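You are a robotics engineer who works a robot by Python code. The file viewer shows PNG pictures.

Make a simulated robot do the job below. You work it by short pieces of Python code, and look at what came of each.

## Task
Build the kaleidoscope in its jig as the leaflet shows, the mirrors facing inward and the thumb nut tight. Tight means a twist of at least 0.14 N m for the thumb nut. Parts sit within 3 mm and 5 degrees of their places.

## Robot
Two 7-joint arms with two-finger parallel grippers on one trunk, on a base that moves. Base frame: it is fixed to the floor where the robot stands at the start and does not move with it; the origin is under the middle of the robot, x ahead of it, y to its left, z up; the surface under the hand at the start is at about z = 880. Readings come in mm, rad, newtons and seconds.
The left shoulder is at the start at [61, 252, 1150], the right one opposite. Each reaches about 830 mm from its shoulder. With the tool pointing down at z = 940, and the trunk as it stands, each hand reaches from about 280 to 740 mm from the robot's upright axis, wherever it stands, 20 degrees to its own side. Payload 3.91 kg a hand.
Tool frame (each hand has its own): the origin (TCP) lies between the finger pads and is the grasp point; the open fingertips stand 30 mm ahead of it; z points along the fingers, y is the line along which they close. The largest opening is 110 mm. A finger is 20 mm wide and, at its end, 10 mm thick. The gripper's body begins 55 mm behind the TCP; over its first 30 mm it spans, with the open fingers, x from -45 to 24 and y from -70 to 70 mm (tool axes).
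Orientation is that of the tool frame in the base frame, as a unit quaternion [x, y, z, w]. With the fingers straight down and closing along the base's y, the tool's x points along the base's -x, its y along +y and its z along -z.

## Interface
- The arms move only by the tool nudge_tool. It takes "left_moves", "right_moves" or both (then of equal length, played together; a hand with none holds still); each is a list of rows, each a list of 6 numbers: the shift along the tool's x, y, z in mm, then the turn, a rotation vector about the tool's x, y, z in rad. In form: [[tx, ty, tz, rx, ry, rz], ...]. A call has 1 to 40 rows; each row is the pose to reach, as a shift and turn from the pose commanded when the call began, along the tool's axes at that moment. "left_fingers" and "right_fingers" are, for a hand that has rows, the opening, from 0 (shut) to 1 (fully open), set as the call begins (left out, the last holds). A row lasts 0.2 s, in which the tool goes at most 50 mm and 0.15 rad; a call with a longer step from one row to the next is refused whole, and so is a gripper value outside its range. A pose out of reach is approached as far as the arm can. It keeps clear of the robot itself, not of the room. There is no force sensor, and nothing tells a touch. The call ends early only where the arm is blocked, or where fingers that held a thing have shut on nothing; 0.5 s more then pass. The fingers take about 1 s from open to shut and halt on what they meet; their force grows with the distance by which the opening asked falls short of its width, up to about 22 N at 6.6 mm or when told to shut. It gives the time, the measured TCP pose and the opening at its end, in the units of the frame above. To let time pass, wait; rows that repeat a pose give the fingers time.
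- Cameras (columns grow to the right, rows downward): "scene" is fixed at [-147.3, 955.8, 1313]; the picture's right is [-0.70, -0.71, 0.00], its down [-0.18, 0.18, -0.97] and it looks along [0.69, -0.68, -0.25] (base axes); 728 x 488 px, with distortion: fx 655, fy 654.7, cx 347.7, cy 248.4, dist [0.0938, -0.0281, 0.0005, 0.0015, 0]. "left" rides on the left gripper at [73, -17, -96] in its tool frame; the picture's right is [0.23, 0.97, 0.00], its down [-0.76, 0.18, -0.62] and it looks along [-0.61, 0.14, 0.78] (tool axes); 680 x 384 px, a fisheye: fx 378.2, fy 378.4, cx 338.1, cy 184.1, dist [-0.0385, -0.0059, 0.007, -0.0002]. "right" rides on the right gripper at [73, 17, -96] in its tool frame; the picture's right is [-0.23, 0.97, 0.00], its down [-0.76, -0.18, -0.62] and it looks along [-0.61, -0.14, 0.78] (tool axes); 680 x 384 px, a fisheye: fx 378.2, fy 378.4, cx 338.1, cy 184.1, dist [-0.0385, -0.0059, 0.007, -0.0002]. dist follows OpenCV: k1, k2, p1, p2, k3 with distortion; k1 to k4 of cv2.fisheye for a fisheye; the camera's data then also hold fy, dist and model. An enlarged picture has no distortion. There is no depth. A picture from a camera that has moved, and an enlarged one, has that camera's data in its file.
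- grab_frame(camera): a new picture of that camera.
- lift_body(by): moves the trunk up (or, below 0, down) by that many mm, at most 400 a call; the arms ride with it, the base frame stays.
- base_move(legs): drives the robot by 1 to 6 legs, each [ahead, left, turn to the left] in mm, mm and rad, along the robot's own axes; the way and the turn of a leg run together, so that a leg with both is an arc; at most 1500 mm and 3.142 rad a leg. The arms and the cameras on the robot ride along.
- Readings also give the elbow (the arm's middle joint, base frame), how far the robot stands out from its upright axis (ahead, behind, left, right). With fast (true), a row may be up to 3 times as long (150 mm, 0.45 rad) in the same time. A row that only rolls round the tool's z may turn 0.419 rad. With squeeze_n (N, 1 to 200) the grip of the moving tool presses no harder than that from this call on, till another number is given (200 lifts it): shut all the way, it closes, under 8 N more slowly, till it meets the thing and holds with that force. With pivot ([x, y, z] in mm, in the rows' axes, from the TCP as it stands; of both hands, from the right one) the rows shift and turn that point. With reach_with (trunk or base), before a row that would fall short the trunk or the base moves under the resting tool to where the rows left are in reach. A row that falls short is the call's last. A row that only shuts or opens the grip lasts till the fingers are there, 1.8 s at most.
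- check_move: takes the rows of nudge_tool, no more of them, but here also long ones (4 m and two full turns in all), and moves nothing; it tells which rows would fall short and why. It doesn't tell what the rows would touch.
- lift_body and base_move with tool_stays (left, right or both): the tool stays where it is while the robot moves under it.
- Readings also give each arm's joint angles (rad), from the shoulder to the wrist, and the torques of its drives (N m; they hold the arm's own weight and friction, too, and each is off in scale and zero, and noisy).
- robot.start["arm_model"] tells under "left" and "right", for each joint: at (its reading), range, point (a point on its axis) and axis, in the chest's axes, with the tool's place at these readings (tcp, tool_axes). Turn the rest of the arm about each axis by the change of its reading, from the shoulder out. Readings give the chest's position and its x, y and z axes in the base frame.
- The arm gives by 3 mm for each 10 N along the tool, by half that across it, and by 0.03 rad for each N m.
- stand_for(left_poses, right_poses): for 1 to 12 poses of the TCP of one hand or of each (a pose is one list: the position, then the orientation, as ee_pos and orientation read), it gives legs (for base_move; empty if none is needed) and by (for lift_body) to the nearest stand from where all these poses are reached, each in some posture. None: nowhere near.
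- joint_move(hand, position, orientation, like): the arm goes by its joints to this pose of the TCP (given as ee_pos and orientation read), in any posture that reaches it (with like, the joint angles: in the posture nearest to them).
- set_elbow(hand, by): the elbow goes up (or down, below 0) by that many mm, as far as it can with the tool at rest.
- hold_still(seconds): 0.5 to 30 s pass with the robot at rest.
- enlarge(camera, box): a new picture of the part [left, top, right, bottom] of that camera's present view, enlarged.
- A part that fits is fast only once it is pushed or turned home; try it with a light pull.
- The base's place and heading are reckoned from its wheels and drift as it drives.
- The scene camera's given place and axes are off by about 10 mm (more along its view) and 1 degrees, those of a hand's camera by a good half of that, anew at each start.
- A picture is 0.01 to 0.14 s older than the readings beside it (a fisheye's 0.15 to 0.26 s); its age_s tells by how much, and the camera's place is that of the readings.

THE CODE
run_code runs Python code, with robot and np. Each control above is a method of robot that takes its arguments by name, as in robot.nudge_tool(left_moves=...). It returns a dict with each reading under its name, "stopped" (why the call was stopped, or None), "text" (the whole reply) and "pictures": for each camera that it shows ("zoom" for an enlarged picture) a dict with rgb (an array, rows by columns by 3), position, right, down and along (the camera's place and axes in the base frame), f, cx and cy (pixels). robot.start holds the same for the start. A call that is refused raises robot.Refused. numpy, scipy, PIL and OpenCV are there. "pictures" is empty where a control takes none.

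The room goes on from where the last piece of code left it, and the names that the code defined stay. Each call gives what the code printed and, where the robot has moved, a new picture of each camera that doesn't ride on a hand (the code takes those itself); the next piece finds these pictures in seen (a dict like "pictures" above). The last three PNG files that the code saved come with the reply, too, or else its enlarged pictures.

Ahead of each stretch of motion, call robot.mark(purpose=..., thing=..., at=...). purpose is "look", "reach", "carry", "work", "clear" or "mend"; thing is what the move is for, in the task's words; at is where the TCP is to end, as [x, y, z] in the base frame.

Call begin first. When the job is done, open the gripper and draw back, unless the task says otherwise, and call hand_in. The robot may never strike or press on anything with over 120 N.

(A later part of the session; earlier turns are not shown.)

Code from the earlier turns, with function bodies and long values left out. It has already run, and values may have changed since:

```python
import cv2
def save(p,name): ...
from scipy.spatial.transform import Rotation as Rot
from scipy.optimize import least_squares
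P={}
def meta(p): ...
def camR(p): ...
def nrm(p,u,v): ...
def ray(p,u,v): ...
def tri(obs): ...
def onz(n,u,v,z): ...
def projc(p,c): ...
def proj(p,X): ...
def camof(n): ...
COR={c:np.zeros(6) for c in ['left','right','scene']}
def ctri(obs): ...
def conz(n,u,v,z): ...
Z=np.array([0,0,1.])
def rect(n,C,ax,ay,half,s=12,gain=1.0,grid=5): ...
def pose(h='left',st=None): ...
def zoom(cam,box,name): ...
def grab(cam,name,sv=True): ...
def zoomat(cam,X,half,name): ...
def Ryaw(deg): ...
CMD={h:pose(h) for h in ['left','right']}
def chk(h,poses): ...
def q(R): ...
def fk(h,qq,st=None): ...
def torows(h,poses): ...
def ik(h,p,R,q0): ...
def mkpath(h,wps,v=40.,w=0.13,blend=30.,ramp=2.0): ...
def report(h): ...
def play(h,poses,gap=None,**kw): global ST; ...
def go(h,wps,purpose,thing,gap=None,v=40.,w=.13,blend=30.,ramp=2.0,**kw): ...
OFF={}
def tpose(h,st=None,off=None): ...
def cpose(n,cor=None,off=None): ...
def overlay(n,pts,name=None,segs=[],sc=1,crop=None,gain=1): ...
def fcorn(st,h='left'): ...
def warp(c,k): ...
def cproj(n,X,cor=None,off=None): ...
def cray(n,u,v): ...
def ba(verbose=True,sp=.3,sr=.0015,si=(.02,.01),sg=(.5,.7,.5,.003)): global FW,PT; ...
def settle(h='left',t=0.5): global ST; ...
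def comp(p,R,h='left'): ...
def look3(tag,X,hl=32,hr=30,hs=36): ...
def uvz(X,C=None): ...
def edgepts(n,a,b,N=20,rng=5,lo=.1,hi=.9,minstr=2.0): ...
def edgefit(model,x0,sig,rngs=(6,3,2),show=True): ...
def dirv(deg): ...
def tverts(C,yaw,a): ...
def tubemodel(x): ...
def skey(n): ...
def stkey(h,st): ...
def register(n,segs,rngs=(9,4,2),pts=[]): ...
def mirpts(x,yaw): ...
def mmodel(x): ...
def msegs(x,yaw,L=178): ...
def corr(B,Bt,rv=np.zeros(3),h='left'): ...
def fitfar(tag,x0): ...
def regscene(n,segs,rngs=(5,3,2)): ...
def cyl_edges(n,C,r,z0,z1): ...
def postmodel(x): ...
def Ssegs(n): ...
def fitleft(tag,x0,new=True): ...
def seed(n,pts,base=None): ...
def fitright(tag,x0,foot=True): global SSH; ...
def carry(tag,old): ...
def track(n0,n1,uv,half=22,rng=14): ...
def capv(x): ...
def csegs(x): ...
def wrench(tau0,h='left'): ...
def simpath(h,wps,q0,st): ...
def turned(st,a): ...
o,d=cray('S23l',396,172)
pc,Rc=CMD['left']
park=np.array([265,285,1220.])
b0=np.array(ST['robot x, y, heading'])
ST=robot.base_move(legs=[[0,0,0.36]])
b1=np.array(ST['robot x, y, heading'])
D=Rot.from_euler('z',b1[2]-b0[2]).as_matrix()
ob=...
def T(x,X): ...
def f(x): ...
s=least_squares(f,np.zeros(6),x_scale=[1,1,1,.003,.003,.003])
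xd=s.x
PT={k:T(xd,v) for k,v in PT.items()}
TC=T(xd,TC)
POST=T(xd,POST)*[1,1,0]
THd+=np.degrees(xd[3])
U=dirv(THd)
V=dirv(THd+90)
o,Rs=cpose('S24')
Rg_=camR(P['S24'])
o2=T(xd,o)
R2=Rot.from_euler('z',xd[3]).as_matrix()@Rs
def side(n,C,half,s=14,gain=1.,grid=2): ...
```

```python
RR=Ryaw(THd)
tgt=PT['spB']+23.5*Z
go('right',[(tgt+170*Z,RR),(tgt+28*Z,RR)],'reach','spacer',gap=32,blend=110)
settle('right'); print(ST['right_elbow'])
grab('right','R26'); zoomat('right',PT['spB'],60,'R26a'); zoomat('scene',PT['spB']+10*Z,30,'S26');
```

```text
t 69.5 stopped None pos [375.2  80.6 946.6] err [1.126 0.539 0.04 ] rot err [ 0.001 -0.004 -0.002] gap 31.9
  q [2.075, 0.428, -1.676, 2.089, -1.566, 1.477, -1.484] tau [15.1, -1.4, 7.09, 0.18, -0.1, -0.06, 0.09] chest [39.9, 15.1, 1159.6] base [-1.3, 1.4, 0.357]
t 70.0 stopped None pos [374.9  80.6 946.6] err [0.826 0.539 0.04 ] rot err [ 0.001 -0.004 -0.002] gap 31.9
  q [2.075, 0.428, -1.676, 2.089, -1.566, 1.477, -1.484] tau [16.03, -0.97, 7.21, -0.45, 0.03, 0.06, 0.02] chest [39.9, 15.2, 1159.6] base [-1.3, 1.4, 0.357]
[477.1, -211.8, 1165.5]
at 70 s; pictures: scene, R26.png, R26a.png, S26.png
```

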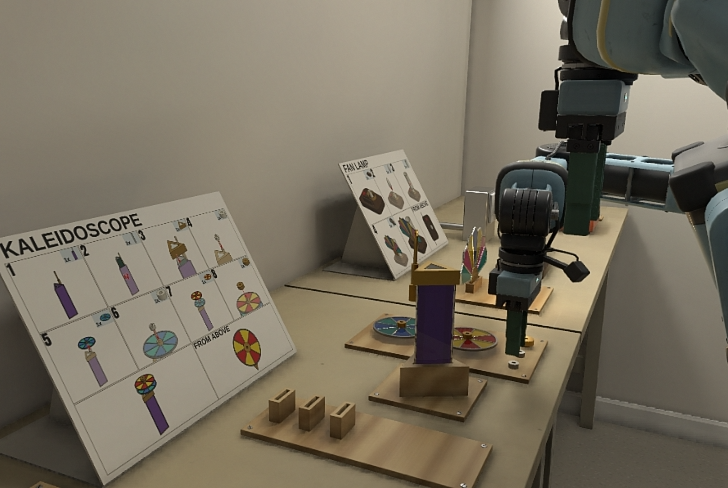

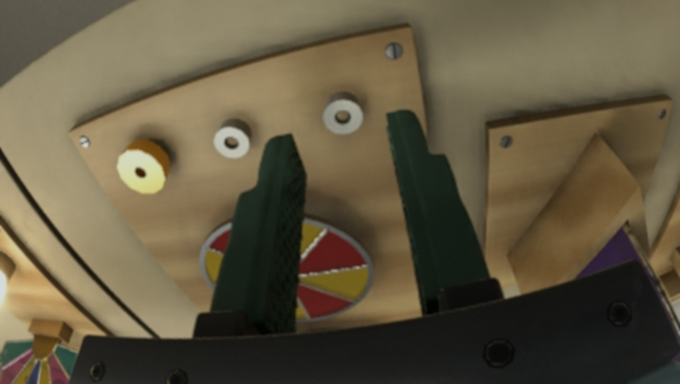

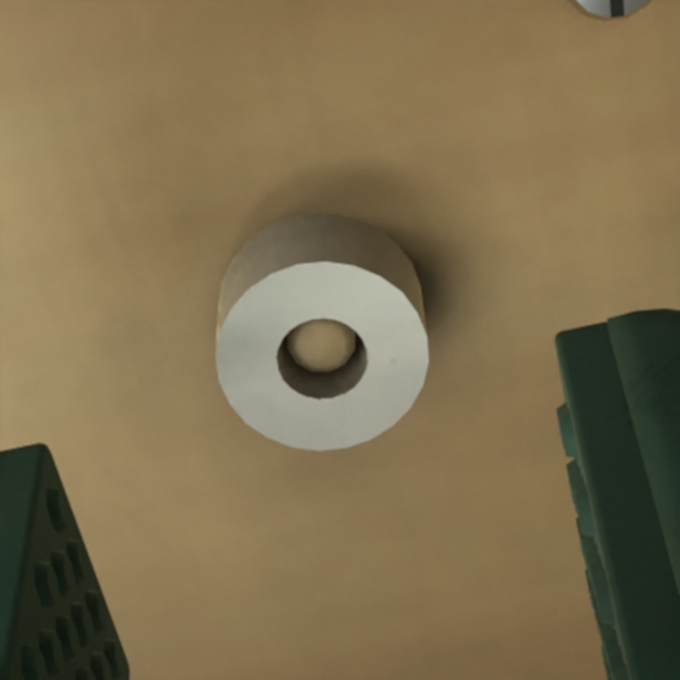

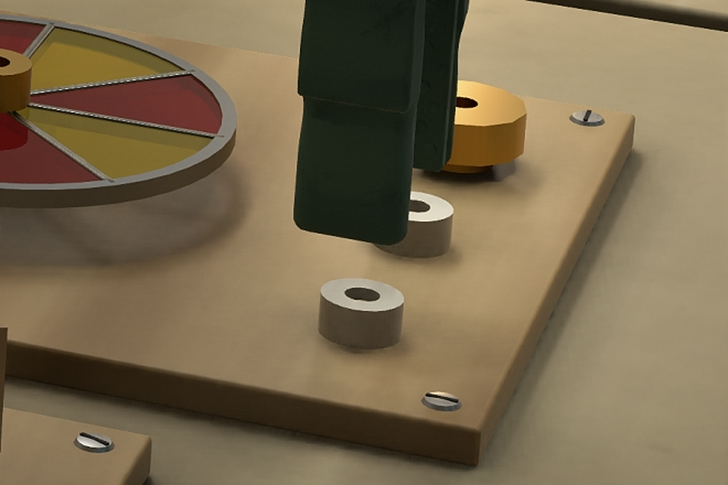

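```python
def resect(obs,sp=1.5,sr=.003):
    k=skey(obs[0][0])
    def f(x):
        OFF[k]=x; return np.r_[np.concatenate([(cproj(n,X)[0]-[u,v])/(.4 if 'dist' in P[n] else 1) for n,X,u,v in obs]),x/([sp]*3+[sr]*3)]
    s=least_squares(f,np.zeros(6),x_scale=[1]*3+[.003]*3); OFF[k]=s.x; print('resect',s.x*[1,1,1,1e3,1e3,1e3],s.fun[:-6]); return s.x
x=resect([('R26',PT[k],)+uv for k,uv in dict(W1=(85,142.5),W2=(394,50.5),J1=(506,142),J2=(663,114),nut=(140,172.5),spA=(231.5,142)).items()]+[('R26a',PT['spB'],322.5,358)])
p,R=tpose('right'); print('spacer in tool',R.T@(PT['spB']-p))
print([cproj('R26a',X) for X in fcorn(ST,'right')])
overlay('S26',fcorn(ST,'right'),sc=2,crop=(260,100,520,370),gain=1.6);
```

```text
resect [ 0.135  1.117 -0.876 -0.854 -0.958 -1.504] [-1.488 -0.591 -0.066  1.762  1.257  0.914 -0.67   0.141  1.856  0.227 -0.051  2.275 -0.476 -2.041]
spacer in tool [ 1.708 -1.123 50.659]
[array([[574.886, 347.114]]), array([[ 68.117, 455.09 ]]), array([[616.242, 590.031]]), array([[150.028, 681.136]])]
at 70 s; pictures: ov_S26.png
```

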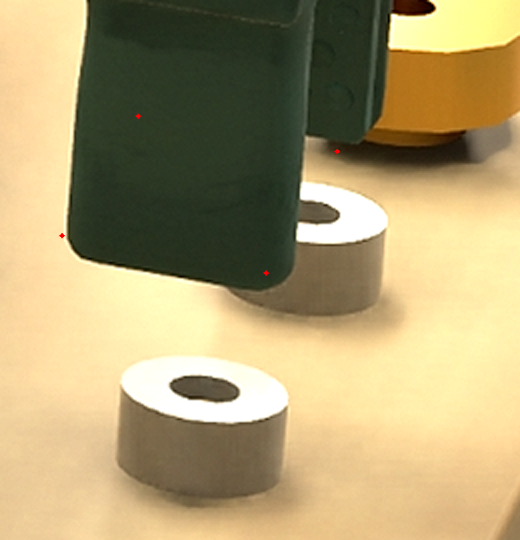

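```python
for n in ['R0','R_f1','R4','R19','R25a','R26','R26a']:
    p,R=pose('right',P[n]['st']); print(n,R.T@(P[n]['position']-p),Rot.from_matrix(R.T@camR(P[n])).as_rotvec())
zoom('right',[255,90,435,200],'R26f'); overlay('R26f',fcorn(ST,'right'),gain=1.6);
```

```text
R0 [ 71.535  17.366 -95.435] [-0.481 -0.601  1.72 ]
R_f1 [ 71.535  17.366 -95.435] [-0.481 -0.601  1.72 ]
R4 [ 71.535  17.366 -95.335] [-0.481 -0.601  1.72 ]
R19 [ 71.535  17.366 -95.435] [-0.48  -0.601  1.72 ]
R25a [ 71.232  17.25  -95.655] [-0.479 -0.6    1.724]
R26 [ 73.185  16.77  -96.201] [-0.478 -0.603  1.722]
R26a [ 73.185  16.77  -96.201] [-0.478 -0.603  1.722]
at 70 s; pictures: R26f.png, ov_R26f.png
```

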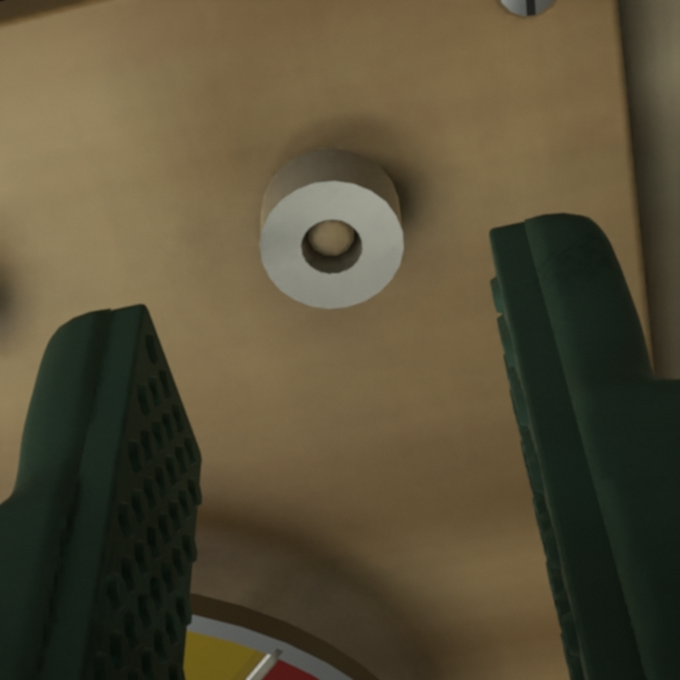

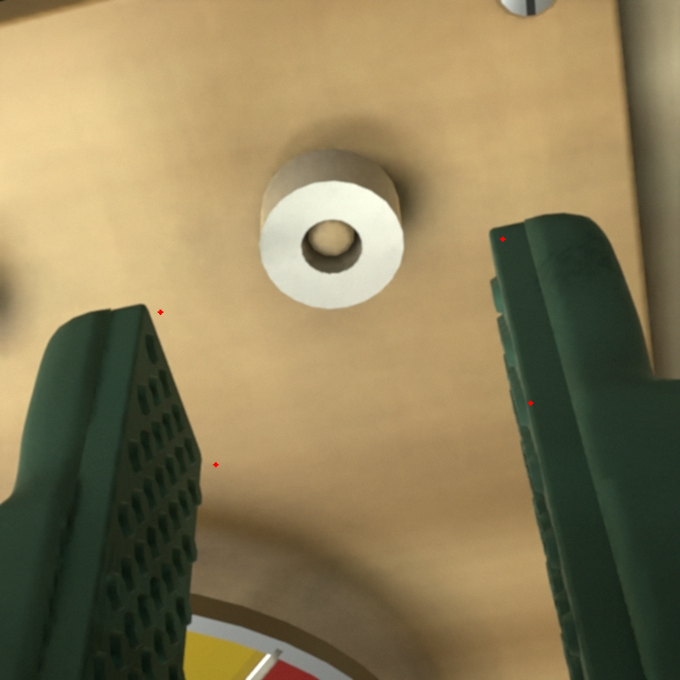

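```python
o,Rc_=cpose('R0'); p,R=tpose('right',P['R0']['st']); HT=R.T@(o-p); HR=R.T@Rc_; print(HT)
def hpose(n):
    o,Rc_=cpose(n); R=Rc_@HR.T; return o-R@HT,R
def toolray(n,u,v,z):
    d=HR@nrm(P[n],u,v); return HT+d*(z-HT[2])/d[2]
print([toolray('R26f',u,v,29.92) for u,v in [(489,228),(146,303),(202,461)]])
p,R=hpose('R26a'); print('true',p,'read',pose('right')[0],'cmd',CMD['right'][0],R.T@(PT['spB']-p))
tgt=PT['spB']+23.6*Z
pc,Rc=CMD['right']
go('right',[(pc+tgt-p,Rc)],'reach','spacer',v=14)
print('off',pose('right')[0]-tgt)
play('right',[CMD['right']],gap=0,squeeze_n=14)
settle('right')
zoom('right',[255,90,435,200],'R27'); zoomat('scene',PT['spB']+10*Z,30,'S27');
```

```text
[ 73.986  13.909 -84.196]
[array([ 9.846, 16.817, 29.92 ]), array([  9.657, -16.777,  29.92 ]), array([-10.317, -16.965,  29.92 ])]
true [373.69   80.23  946.449] read [374.9  80.6 946.6] cmd [374.074  80.061 946.56 ] [-0.116 -0.1   51.391]
t 71.1 stopped None pos [373.8  80.4 917.6] err [-0.658  0.507 -1.171] rot err [ 0.001 -0.004 -0.002] gap 31.9
  q [2.025, 0.422, -1.716, 2.082, -1.635, 1.445, -1.48] tau [15.77, -1.7, 7.31, -0.04, -0.04, -0.03, 0.04] chest [39.9, 15.2, 1159.6] base [-1.3, 1.4, 0.357]
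off [-0.274  0.339 -1.06 ]
t 72.3 stopped None pos [373.8  80.5 917.7] err [-0.658  0.607 -1.071] rot err [ 0.001 -0.004 -0.002] gap 15.7
  q [2.025, 0.422, -1.716, 2.082, -1.635, 1.445, -1.48] tau [15.86, -0.92, 7.25, 0.31, 0.02, 0.08, 0.11] chest [39.9, 15.2, 1159.6] base [-1.3, 1.4, 0.357]
t 72.8 stopped None pos [373.8  80.5 917.7] err [-0.658  0.607 -1.071] rot err [ 0.001 -0.004 -0.002] gap 15.3
  q [2.025, 0.422, -1.716, 2.082, -1.635, 1.445, -1.48] tau [15.83, -0.75, 7.23, -0.18, -0.05, 0.08, 0.1] chest [39.9, 15.2, 1159.6] base [-1.3, 1.4, 0.357]
at 73 s; pictures: scene, R27.png, S27.png
```

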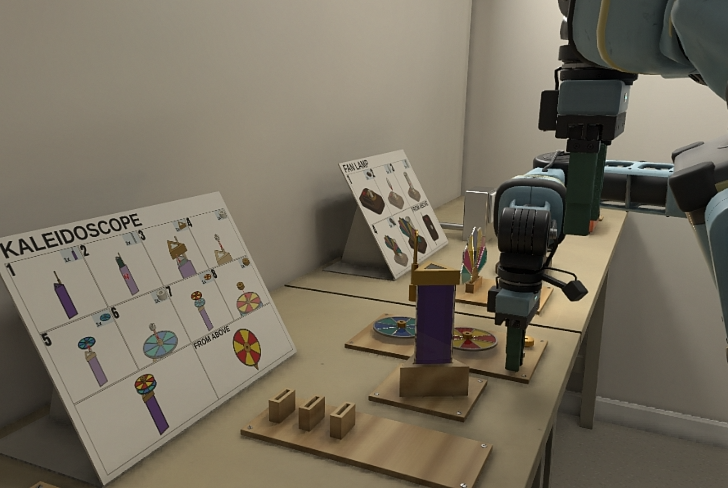

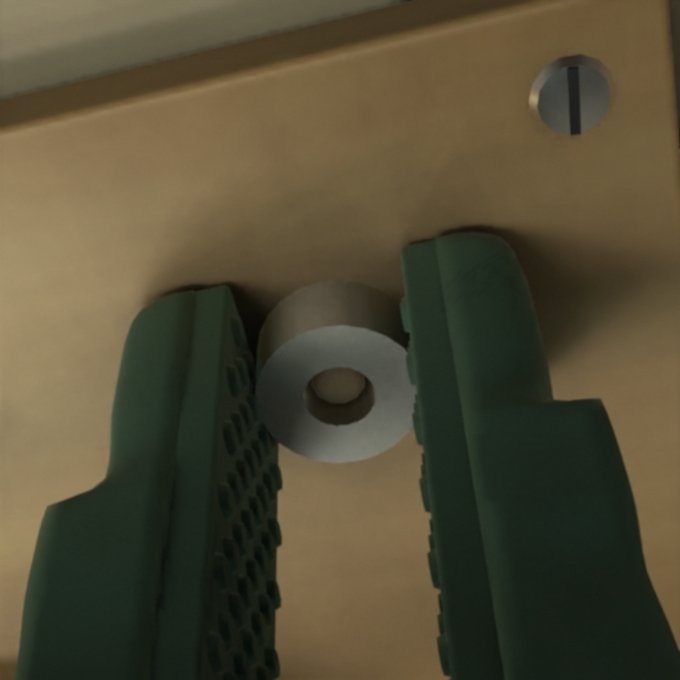

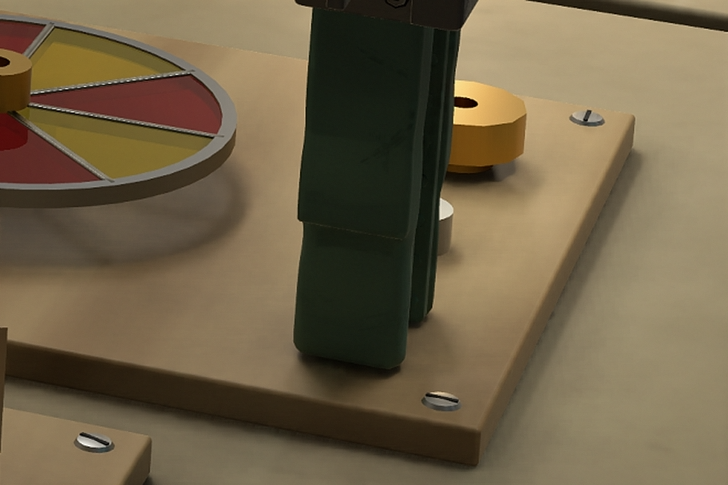

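```python
Hin=toolray('R27',339.5,396,22.5); print(Hin)
ZT=1122.7
def topost(thing,Hin,hgt,above=15,via=60,lift=150,bias=np.zeros(3)):
    pc,Rc=CMD['right']
    e=POST+(ZT+above+hgt)*Z-RR@Hin+bias
    d=(pc-e)*[1,1,0]; d/=np.linalg.norm(d)
    go('right',[(pc+lift*Z,RR),(e+via*d+14*Z,RR),(e+10*Z,RR),(e,RR)],'carry',thing,blend=[90,40,9],v=36)
    settle('right')
topost('spacer',Hin,8)
zoom('right',[255,50,435,200],'R28'); zoomat('scene',POST+ZT*Z,30,'S28'); grab('right','R28w');
```

```text
[-0.392  0.006 22.5  ]
t 75.9 stopped None pos [ 443.9  244.5 1168.7] err [-0.097 -0.741  0.5  ] rot err [-0.  0. -0.] gap 15.3
  q [2.429, -0.096, -1.524, 1.03, -1.215, 1.784, -1.969] tau [17.67, 2.65, 5.99, -2.76, -0.06, 0.08, 0.11] chest [40.4, 14.6, 1158.5] base [-1.3, 1.4, 0.357]
t 76.4 stopped None pos [ 443.7  244.7 1168.9] err [-0.297 -0.541  0.7  ] rot err [-0.  0. -0.] gap 15.3
  q [2.429, -0.098, -1.524, 1.03, -1.215, 1.785, -1.969] tau [18.48, 2.39, 6.03, -2.27, -0.05, 0.11, 0.14] chest [40.3, 14.7, 1158.5] base [-1.3, 1.4, 0.357]
at 76 s; pictures: scene, R28.png, S28.png, R28w.png
```

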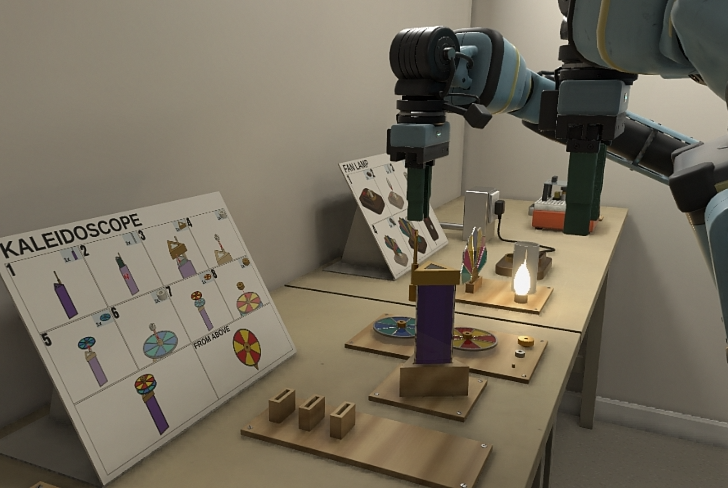

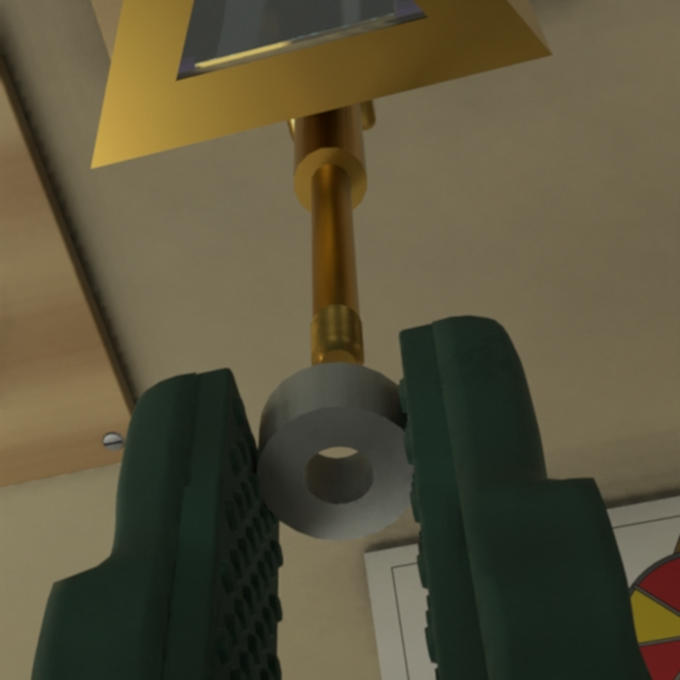

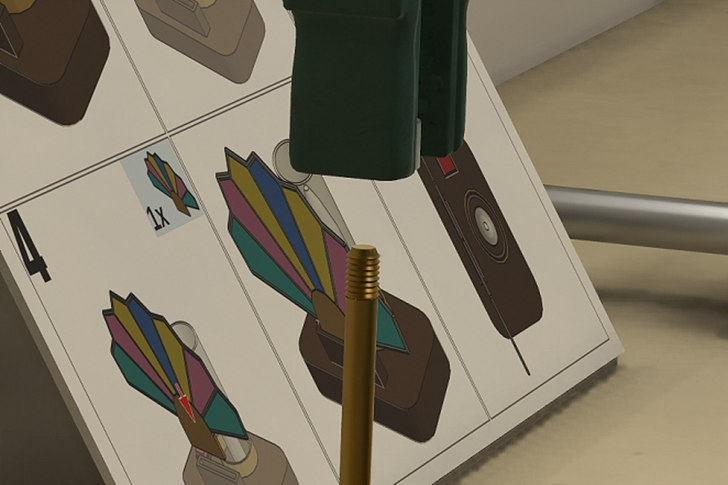

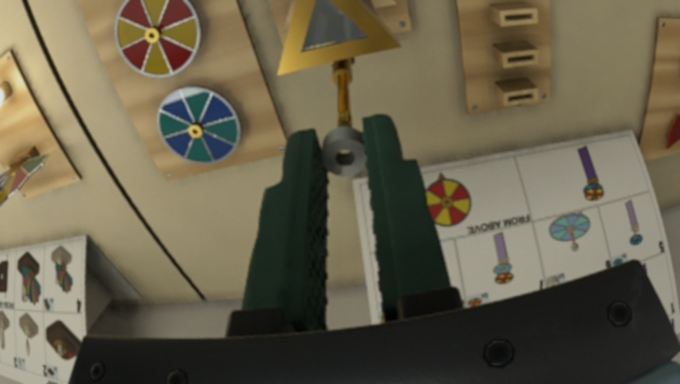

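```python
p,R=hpose('R28'); H=p+R@Hin
print('hole',H,'sh',conz('R28',330.5,181,1073.0)-H,'tip',conz('R28',338,366,ZT)-H, 'model',POST-H)
def slat(n,X,u,v):
    "signed sideways distance (picture right +) of pixel (u,v) from the vertical through X, and its height"
    o,d=cray(n,u,v); f=(X-o)*[1,1,0]; L=np.linalg.norm(f); f/=L; Y=o+d*L/(d@f); return (Y-X)@np.cross(f,Z),Y[2]
print(slat('S28',POST,363.5,246),slat('S28',POST,421.5,120),slat('S28',POST,420,166))
SR=np.cross((POST-cpose('S28')[0])*[1,1,0],Z); SR/=np.linalg.norm(SR); print(SR,(H-POST)@SR)
save(side('S28',POST+(ZT+10)*Z,(20,20),16,1.5,grid=1),'a.png')
```

```text
hole [ 442.326  243.21  1145.78 ] sh [  0.859   0.728 -72.78 ] tip [  1.352   0.672 -23.08 ] model [    2.035     2.175 -1145.78 ]
(np.float64(0.12210825821318809), np.float64(1122.7317856367815)) (np.float64(9.372858196148849), np.float64(1145.491687377372)) (np.float64(9.42187233021252), np.float64(1137.3285390822844))
[-0.768 -0.64   0.   ] 2.9555877773220467
at 76 s; pictures: a.png
```

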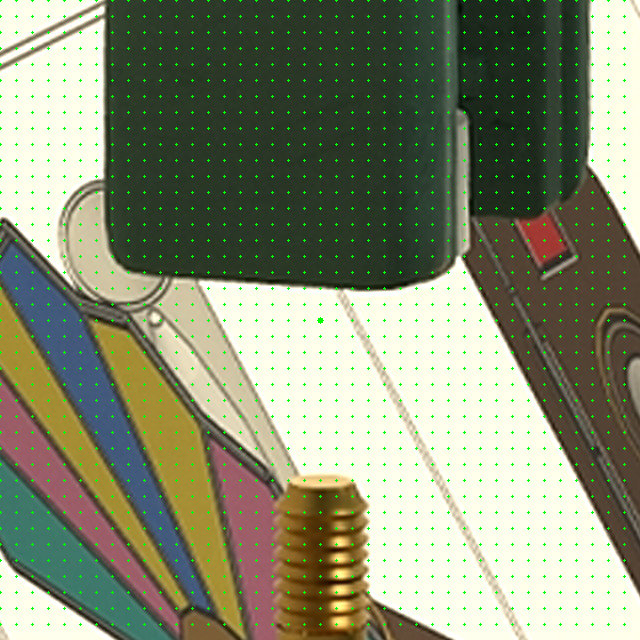

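```python
def thread(thing,dxy,zb,zseat,first=5.0):
    "zb: present height of the part's underside"
    pc,Rc=CMD['right']; tau0=np.array(ST['right_joint torques']); e0=pose('right')[0][2]-pc[2]
    p1=pc+np.r_[dxy,0]
    go('right',[(p1-0.45*(zb-ZT)*Z,Rc),(p1-(zb-ZT+first)*Z,Rc)],'carry',thing,v=6,ramp=1,blend=3)
    F=wrench(tau0,'right'); lag=pose('right')[0][2]-CMD['right'][0][2]-e0; print('F',F,'lag',lag)
    if F[2]>5 or lag>2 or ST['stopped']: print('NOT THREADED?'); return False
    go('right',[(p1-(zb-zseat)*Z,Rc)],'carry',thing,v=10,ramp=2)
    print('F',wrench(tau0,'right'),'lag',pose('right')[0][2]-CMD['right'][0][2]-e0); return True
ok=thread('spacer',[1.05,.72],1137.5,1073.3)
settle('right')
zoom('right',[255,50,435,200],'R29'); zoomat('scene',POST+1090*Z,30,'S29');
```

```text
t 77.7 stopped None pos [ 445.2  245.7 1148.6] err [ 0.153 -0.261  0.2  ] rot err [-0.  0. -0.] gap 15.3
  q [2.396, -0.086, -1.538, 1.07, -1.234, 1.751, -1.951] tau [17.69, 2.44, 5.95, -1.87, -0.02, -0.1, 0.09] chest [40.4, 14.7, 1158.5] base [-1.3, 1.4, 0.357]
F [ 0.164 -0.049  1.606 -0.195  0.01  -0.052] lag -0.5000000000002274
t 79.4 stopped None pos [ 443.8  244.9 1104. ] err [-1.247 -1.061  0.   ] rot err [-0.  0. -0.] gap 15.3
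  q [2.33, -0.061, -1.571, 1.155, -1.276, 1.681, -1.911] tau [19.16, 0.74, 6.46, -2.17, 0.05, -0.03, 0.08] chest [40.3, 14.6, 1158.5] base [-1.3, 1.4, 0.357]
F [ 1.176 -2.383 -1.169  0.304  0.126 -0.059] lag -0.7000000000000455
t 79.9 stopped None pos [ 443.7  245.  1104. ] err [-1.347 -0.961  0.   ] rot err [-0.  0. -0.] gap 15.3
  q [2.33, -0.061, -1.571, 1.154, -1.274, 1.681, -1.911] tau [18.0, 1.11, 6.35, -2.35, 0.06, -0.05, 0.1] chest [40.3, 14.6, 1158.5] base [-1.3, 1.4, 0.357]
at 80 s; pictures: scene, R29.png, S29.png
```

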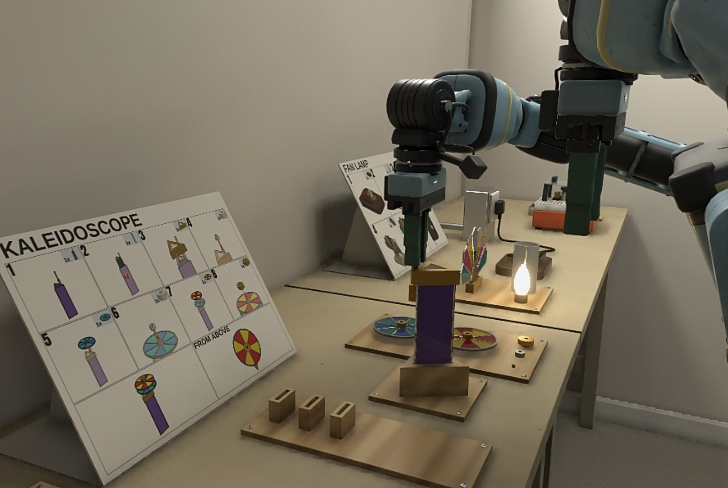

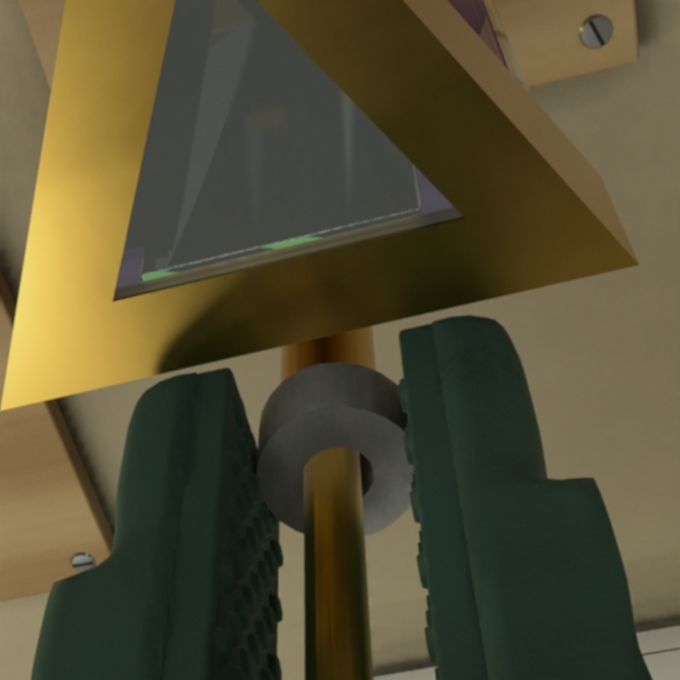

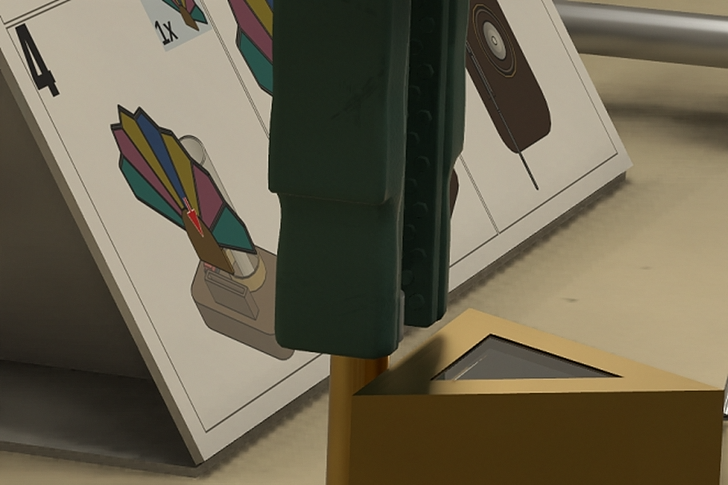

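```python
def release(thing,gap):
    robot.mark(purpose='clear',thing=thing,at=[float(x) for x in CMD['right'][0]])
    play('right',[CMD['right']],gap=gap); assert ST['right_finger_gap']>gap-3
release('spacer',30)
pc,Rc=CMD['right']
tgt=PT['blue']+23.8*Z; eb=np.array([.5,.2,.3])
go('right',[(pc+36*U+30*Z,RR),(pc+70*U-110*V+10*Z,RR),(tgt+eb+70*Z,RR),(tgt+eb,RR)],'reach','blue-green wheel',blend=[14,50,45],v=36,ramp=3)
settle('right'); print(ST['right_elbow'],pose('right')[0]-tgt)
zoom('right',[215,40,475,250],'R30'); zoomat('scene',PT['blue'],30,'S30'); zoomat('scene',POST+1090*Z,30,'S30p');
```

```text
t 80.5 stopped None pos [ 445.8  246.2 1103.6] err [ 0.753  0.239 -0.4  ] rot err [-0.002 -0.    -0.   ] gap 30.2
  q [2.328, -0.065, -1.573, 1.15, -1.276, 1.681, -1.913] tau [18.47, 2.03, 6.62, -2.15, 0.02, 0.03, 0.11] chest [40.3, 14.8, 1158.5] base [-1.3, 1.4, 0.357]
t 83.5 stopped None pos [589.6 102.3 932.5] err [-1.147 -0.157 -0.634] rot err [-0.002  0.002 -0.   ] gap 30.2
  q [2.056, 0.346, -1.721, 1.288, -1.499, 1.452, -2.21] tau [20.73, -0.13, 7.57, -0.86, -0.03, -0.01, 0.0] chest [39.9, 14.3, 1158.7] base [-1.3, 1.4, 0.357]
t 84.0 stopped None pos [589.6 102.3 932.8] err [-1.147 -0.157 -0.334] rot err [-0.  0. -0.] gap 30.2
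  q [2.056, 0.347, -1.721, 1.288, -1.497, 1.452, -2.208] tau [21.01, -0.69, 7.27, -0.9, 0.01, 0.02, 0.13] chest [39.9, 14.3, 1158.7] base [-1.3, 1.4, 0.357]
[477.1, -183.5, 1155.8] [-0.647  0.043 -0.034]
at 84 s; pictures: scene, R30.png, S30.png, S30p.png
```

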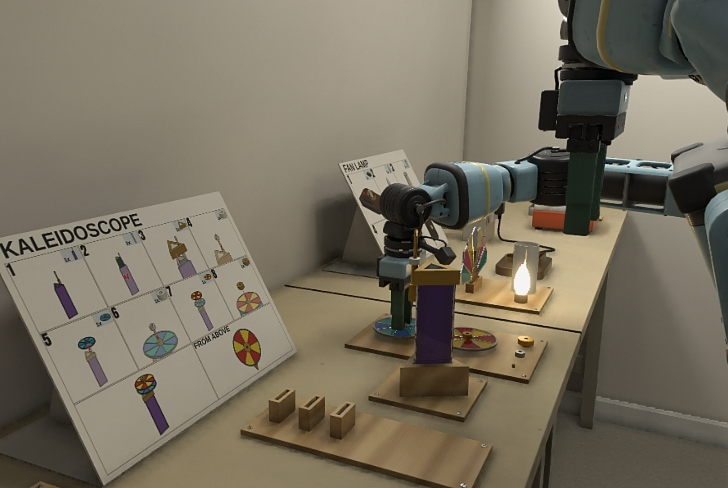

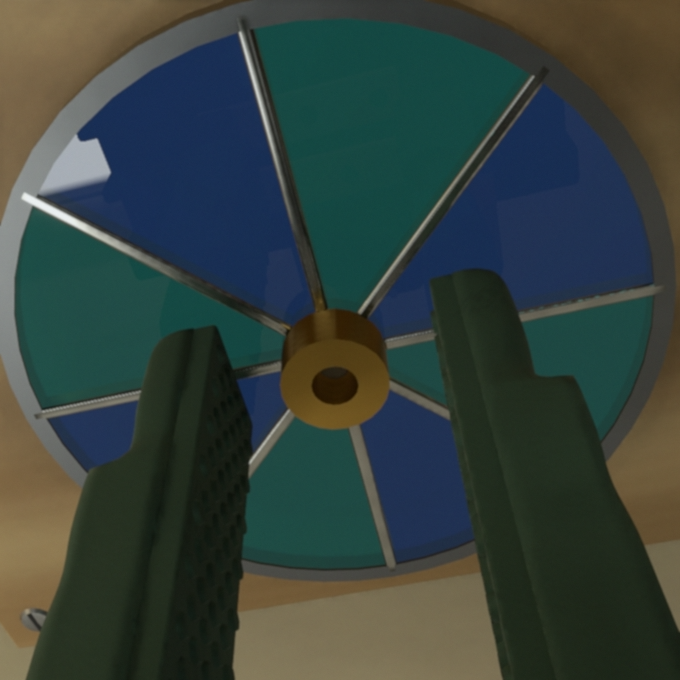

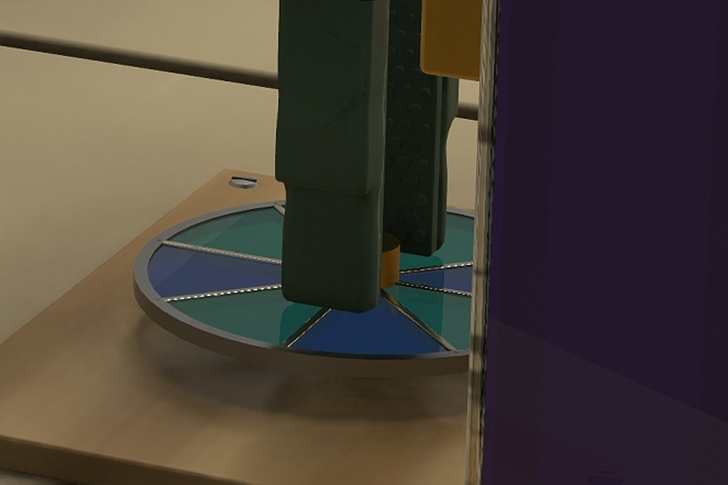

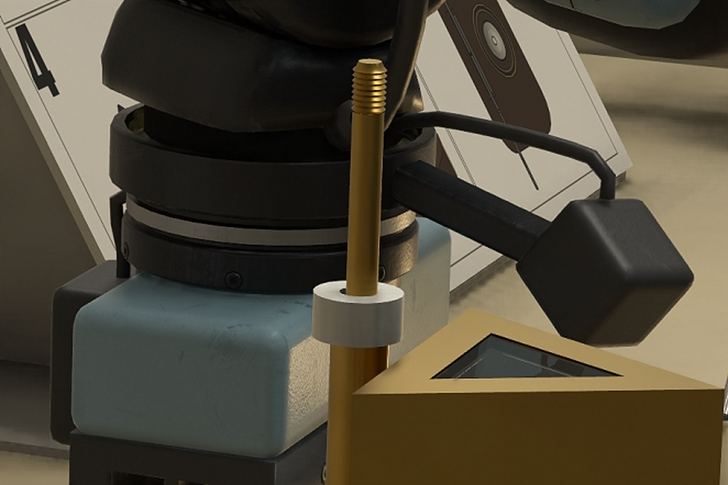

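```python
print(toolray('R30',335,385,23.7), 'spacer top',slat('S30p',POST,403.5,294),'tip',slat('S30p',POST,370,61))
def grip(thing,n):
    robot.mark(purpose='reach',thing=thing,at=[float(x) for x in CMD['right'][0]])
    play('right',[CMD['right']],gap=0,squeeze_n=n)
grip('blue-green wheel',18)
assert 13<ST['right_finger_gap']<17
Hin=toolray('R30',335,385,23.7)*[1,0,1]
topost('blue-green wheel',Hin,12,above=8,via=105,bias=np.array([.9,.6,.3]))
zoom('right',[215,40,475,250],'R31'); zoomat('scene',POST+ZT*Z,34,'S31'); grab('right','R31w');
```

```text
[-0.942 -0.459 23.7  ] spacer top (np.float64(7.217612788151051), np.float64(1080.5898308347869)) tip (np.float64(-0.1686157638236084), np.float64(1122.5604914524374))
t 85.0 stopped None pos [589.6 102.3 932.9] err [-1.147 -0.157 -0.234] rot err [-0.  0. -0.] gap 15.4
  q [2.056, 0.347, -1.721, 1.288, -1.497, 1.452, -2.21] tau [20.33, -0.47, 7.52, -0.91, -0.05, 0.07, 0.05] chest [39.9, 14.3, 1158.7] base [-1.3, 1.4, 0.357]
t 88.1 stopped None pos [ 444.6  247.4 1166.3] err [ 0.22   1.747 -0.4  ] rot err [-0.002 -0.    -0.   ] gap 15.4
  q [2.431, -0.103, -1.529, 1.023, -1.213, 1.78, -1.97] tau [18.18, 3.47, 6.19, -2.26, 0.0, -0.01, 0.01] chest [40.1, 14.3, 1158.7] base [-1.3, 1.4, 0.357]
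t 88.6 stopped None pos [ 444.8  247.4 1166. ] err [ 0.42   1.747 -0.7  ] rot err [-0.002 -0.    -0.   ] gap 15.4
  q [2.431, -0.103, -1.529, 1.023, -1.213, 1.78, -1.972] tau [18.46, 3.45, 6.12, -2.66, -0.03, 0.07, 0.05] chest [40.0, 14.3, 1158.7] base [-1.3, 1.4, 0.357]
at 89 s; pictures: scene, R31.png, S31.png, R31w.png
```

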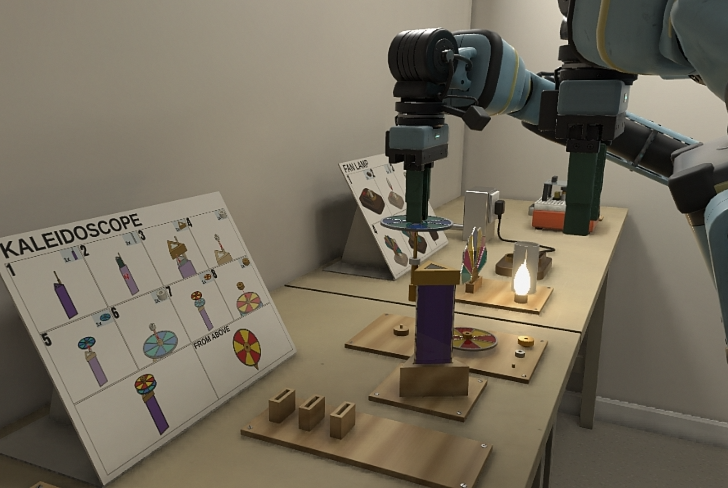

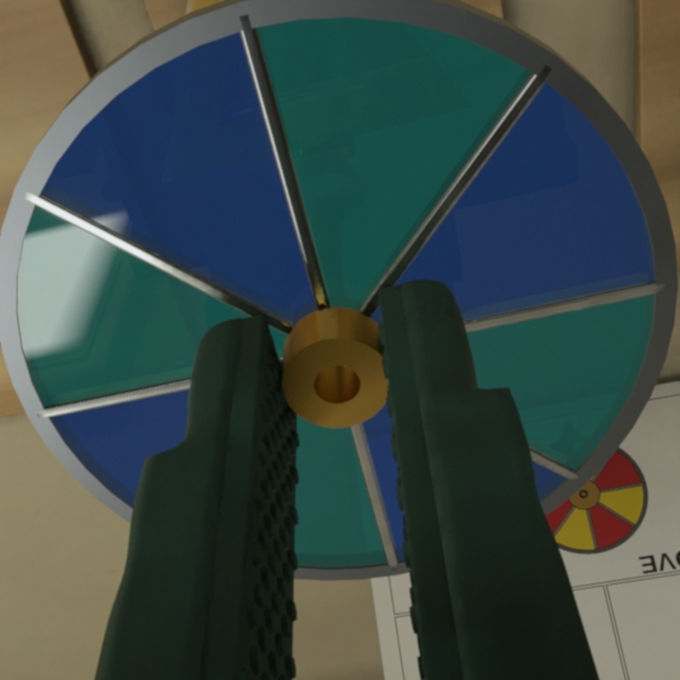

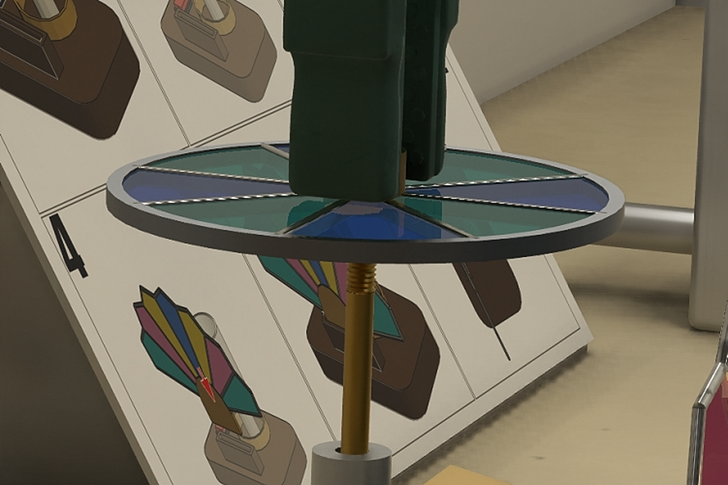

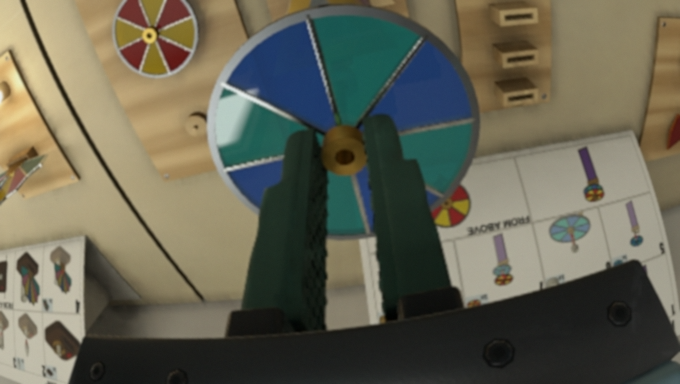

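```python
Hin=toolray('R31',337,383.5,23.7); print(Hin)
print('rim',slat('S31',POST,106,195),slat('S31',POST,625,210),'hub',slat('S31',POST,405.5,152),'post',slat('S31',POST,359,330),slat('S31',POST,355,440))
def avgzoom(cam,box,name,k=6):
    acc=0
    for i in range(k): acc=acc+zoom(cam,box,name)['rgb'].astype(np.float32)
    return acc/k
a=avgzoom('right',[290,30,400,140],'R31g',3)
g=cv2.GaussianBlur(a,(0,0),2.0); g=g-cv2.medianBlur(a.astype(np.uint8),151)
save(np.clip(128+g*16,0,255).astype(np.uint8),'a.png')
zoom('right',[270,0,410,70],'R31c');
p,R=hpose('R31'); H=p+R@Hin; print(H,POST-H,cproj('R31g',np.array([POST+ZT*Z,POST+1081*Z])))
```

```text
[-0.748 -0.111 23.7  ]
rim (np.float64(-51.35042380731455), np.float64(1131.319940920683)) (np.float64(51.06539265263361), np.float64(1131.6413817717548)) hub (np.float64(7.647379401426278), np.float64(1141.9102625244122)) post (np.float64(-0.22075458532050835), np.float64(1105.4945508443354)) (np.float64(-0.22418170992889389), np.float64(1082.8028055937452))
[ 445.064  245.25  1141.725] [   -0.703     0.135 -1141.725] [[336.273 610.121]
 [327.139 355.726]]
at 89 s; pictures: R31g.png, a.png, R31c.png
```

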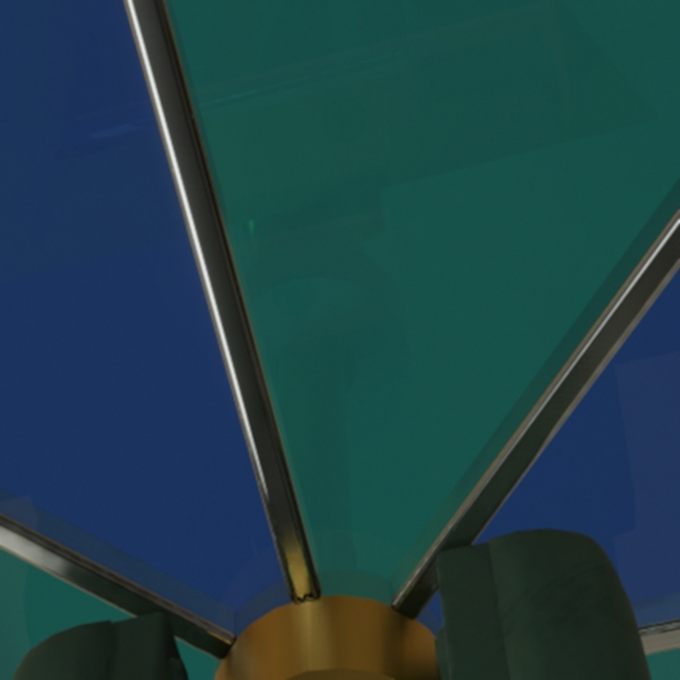

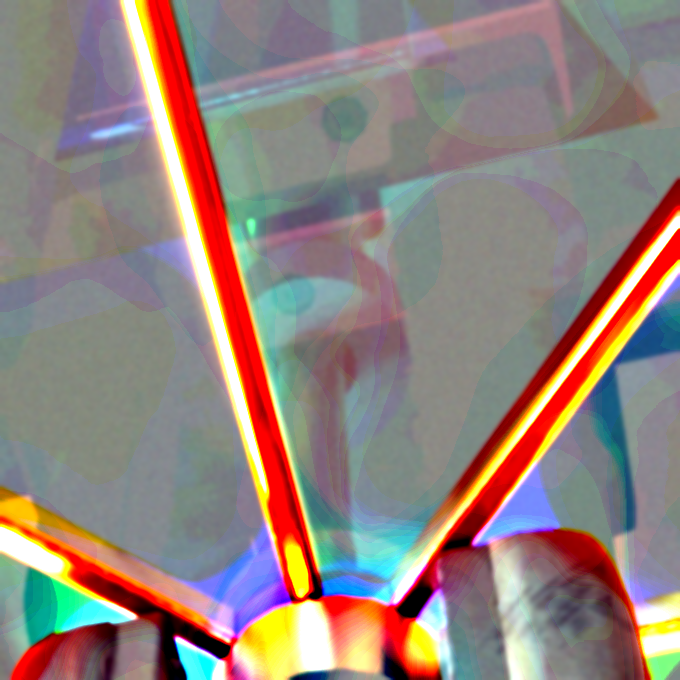

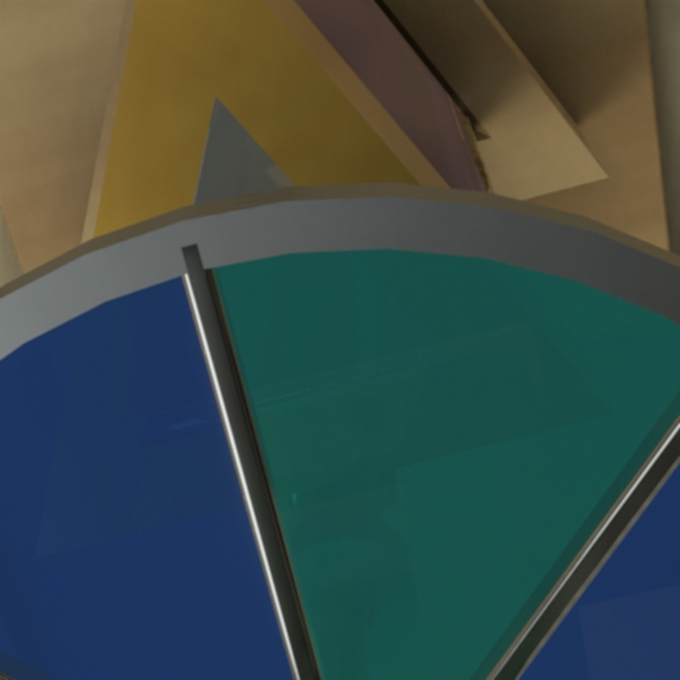

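```python
ZC=1071.0
p28=(conz('R28',330.5,181,1073.0)+conz('R28',338,366,ZT))/2*[1,1,0]
CL=conz('R28',552,54,ZC)-p28; CR=conz('R28',91,169,ZC)-p28; print(CL,CR)
pl=conz('R31g',657,117,ZC)-CL; pr=conz('R31c',36,557,ZC)-CR; print(pl-H,pr-H)
SD=np.cross(Z,SR)
dd=((pl+pr)/2-H)@SD; print('depth corr',dd,'side by hand cam',((pl+pr)/2-H)@SR)
dxy=(dd*SD+0.0*SR)[:2]; print(dxy)
assert abs(dd)<2
ok=thread('blue-green wheel',dxy,1129.8,1080.9)
settle('right')
zoom('right',[215,40,475,250],'R32'); zoomat('scene',POST+1090*Z,34,'S32');
```

```text
[ -20.541   27.403 1071.   ] [   2.804  -33.688 1071.   ]
[    0.127    -2.012 -1141.725] [    0.238    -1.562 -1141.725]
depth corr 1.4893902431179125 side by hand cam 1.0038988560146116
[ 0.954 -1.144]
t 89.8 stopped None pos [ 447.5  245.7 1152.8] err [ 2.167  1.191 -1.8  ] rot err [-0.  0. -0.] gap 15.4
  q [2.41, -0.086, -1.538, 1.058, -1.225, 1.759, -1.962] tau [18.1, 3.4, 5.65, -2.81, -0.08, 0.22, 0.04] chest [39.9, 14.3, 1158.7] base [-1.3, 1.4, 0.357]
F [-0.481  0.229  0.823  0.105 -0.04  -0.008] lag -1.1000000000001364
t 91.4 stopped None pos [ 446.7  244.5 1117.7] err [ 1.367 -0.009 -0.1  ] rot err [-0.  0. -0.] gap 15.4
  q [2.354, -0.063, -1.564, 1.136, -1.258, 1.7, -1.923] tau [19.18, 2.49, 6.48, -2.14, -0.15, 0.14, 0.11] chest [39.9, 14.4, 1158.7] base [-1.3, 1.4, 0.357]
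F [ 1.661 -0.468 -0.965  0.152  0.413  0.055] lag 0.599999999999909
t 91.9 stopped None pos [ 446.6  244.5 1117.7] err [ 1.267 -0.009 -0.1  ] rot err [-0.  0. -0.] gap 15.4
  q [2.354, -0.063, -1.564, 1.136, -1.258, 1.7, -1.923] tau [19.46, 2.04, 6.72, -2.59, -0.08, 0.16, 0.06] chest [39.9, 14.4, 1158.7] base [-1.3, 1.4, 0.357]
at 92 s; pictures: scene, R32.png, S32.png
```

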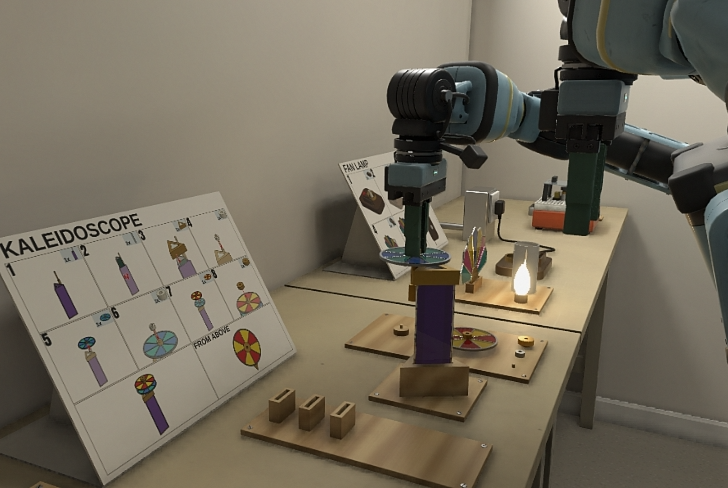

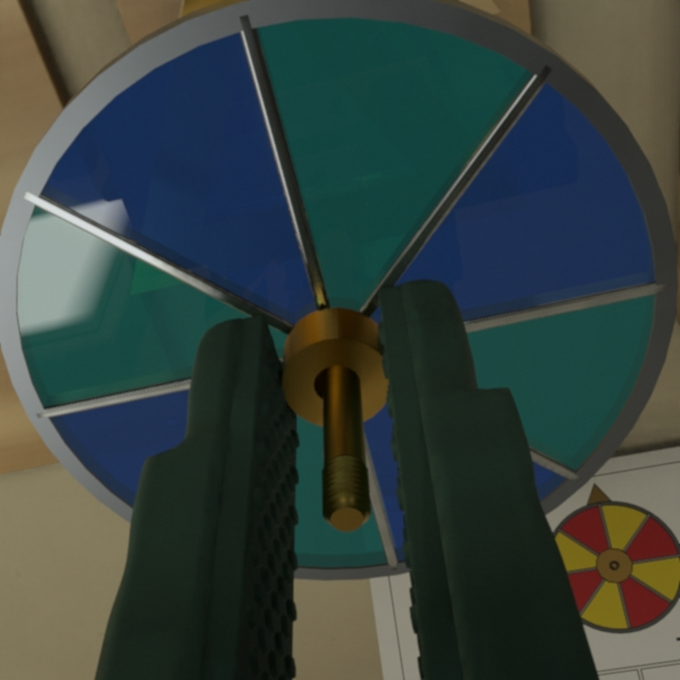

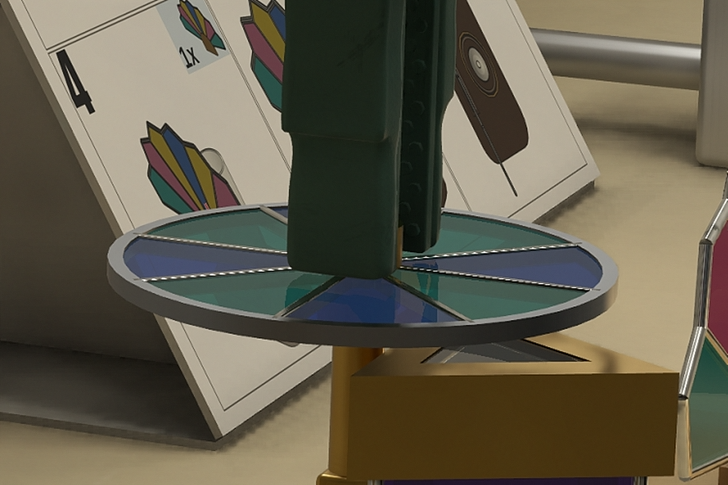

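```python
release('blue-green wheel',30)
pc,Rc=CMD['right']
tgt=PT['spA']+23.6*Z; eb=np.array([.3,-.2,.8]); d=(tgt-pc)*[1,1,0]; d/=np.linalg.norm(d)
go('right',[(pc+62*Z,RR),(pc+50*Z+130*d,RR),(tgt+eb+90*Z,RR),(tgt+eb,RR)],'reach','spacer',blend=[20,60,60],v=36,ramp=3)
settle('right'); print(ST['right_elbow'],pose('right')[0]-tgt)
zoom('right',[255,90,435,200],'R33'); zoomat('scene',POST+1095*Z,34,'S33p');
```

```text
t 92.5 stopped None pos [ 446.5  244.3 1118.1] err [ 1.167 -0.209  0.3  ] rot err [-0.  0. -0.] gap 30.4
  q [2.356, -0.063, -1.562, 1.134, -1.257, 1.702, -1.923] tau [18.78, 1.4, 6.52, -2.32, -0.02, 0.06, 0.06] chest [39.9, 14.3, 1158.7] base [-1.3, 1.4, 0.357]
t 96.2 stopped None pos [390.9  31.5 918.7] err [-1.068 -1.357 -0.748] rot err [-0.002  0.002 -0.   ] gap 30.4
  q [2.091, 0.574, -1.794, 2.171, -1.62, 1.388, -1.548] tau [14.56, -0.39, 6.67, 0.3, -0.11, -0.03, 0.16] chest [39.9, 13.3, 1159.9] base [-1.3, 1.4, 0.357]
t 96.7 stopped None pos [390.8  31.3 918.5] err [-1.168 -1.557 -0.948] rot err [-0.  0. -0.] gap 30.4
  q [2.089, 0.574, -1.794, 2.173, -1.62, 1.388, -1.548] tau [15.48, -0.84, 6.95, 0.05, 0.03, 0.08, 0.08] chest [40.0, 13.3, 1159.9] base [-1.3, 1.4, 0.357]
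[476.8, -257.8, 1169.4] [-0.868 -1.757 -0.148]
at 97 s; pictures: scene, R33.png, S33p.png
```

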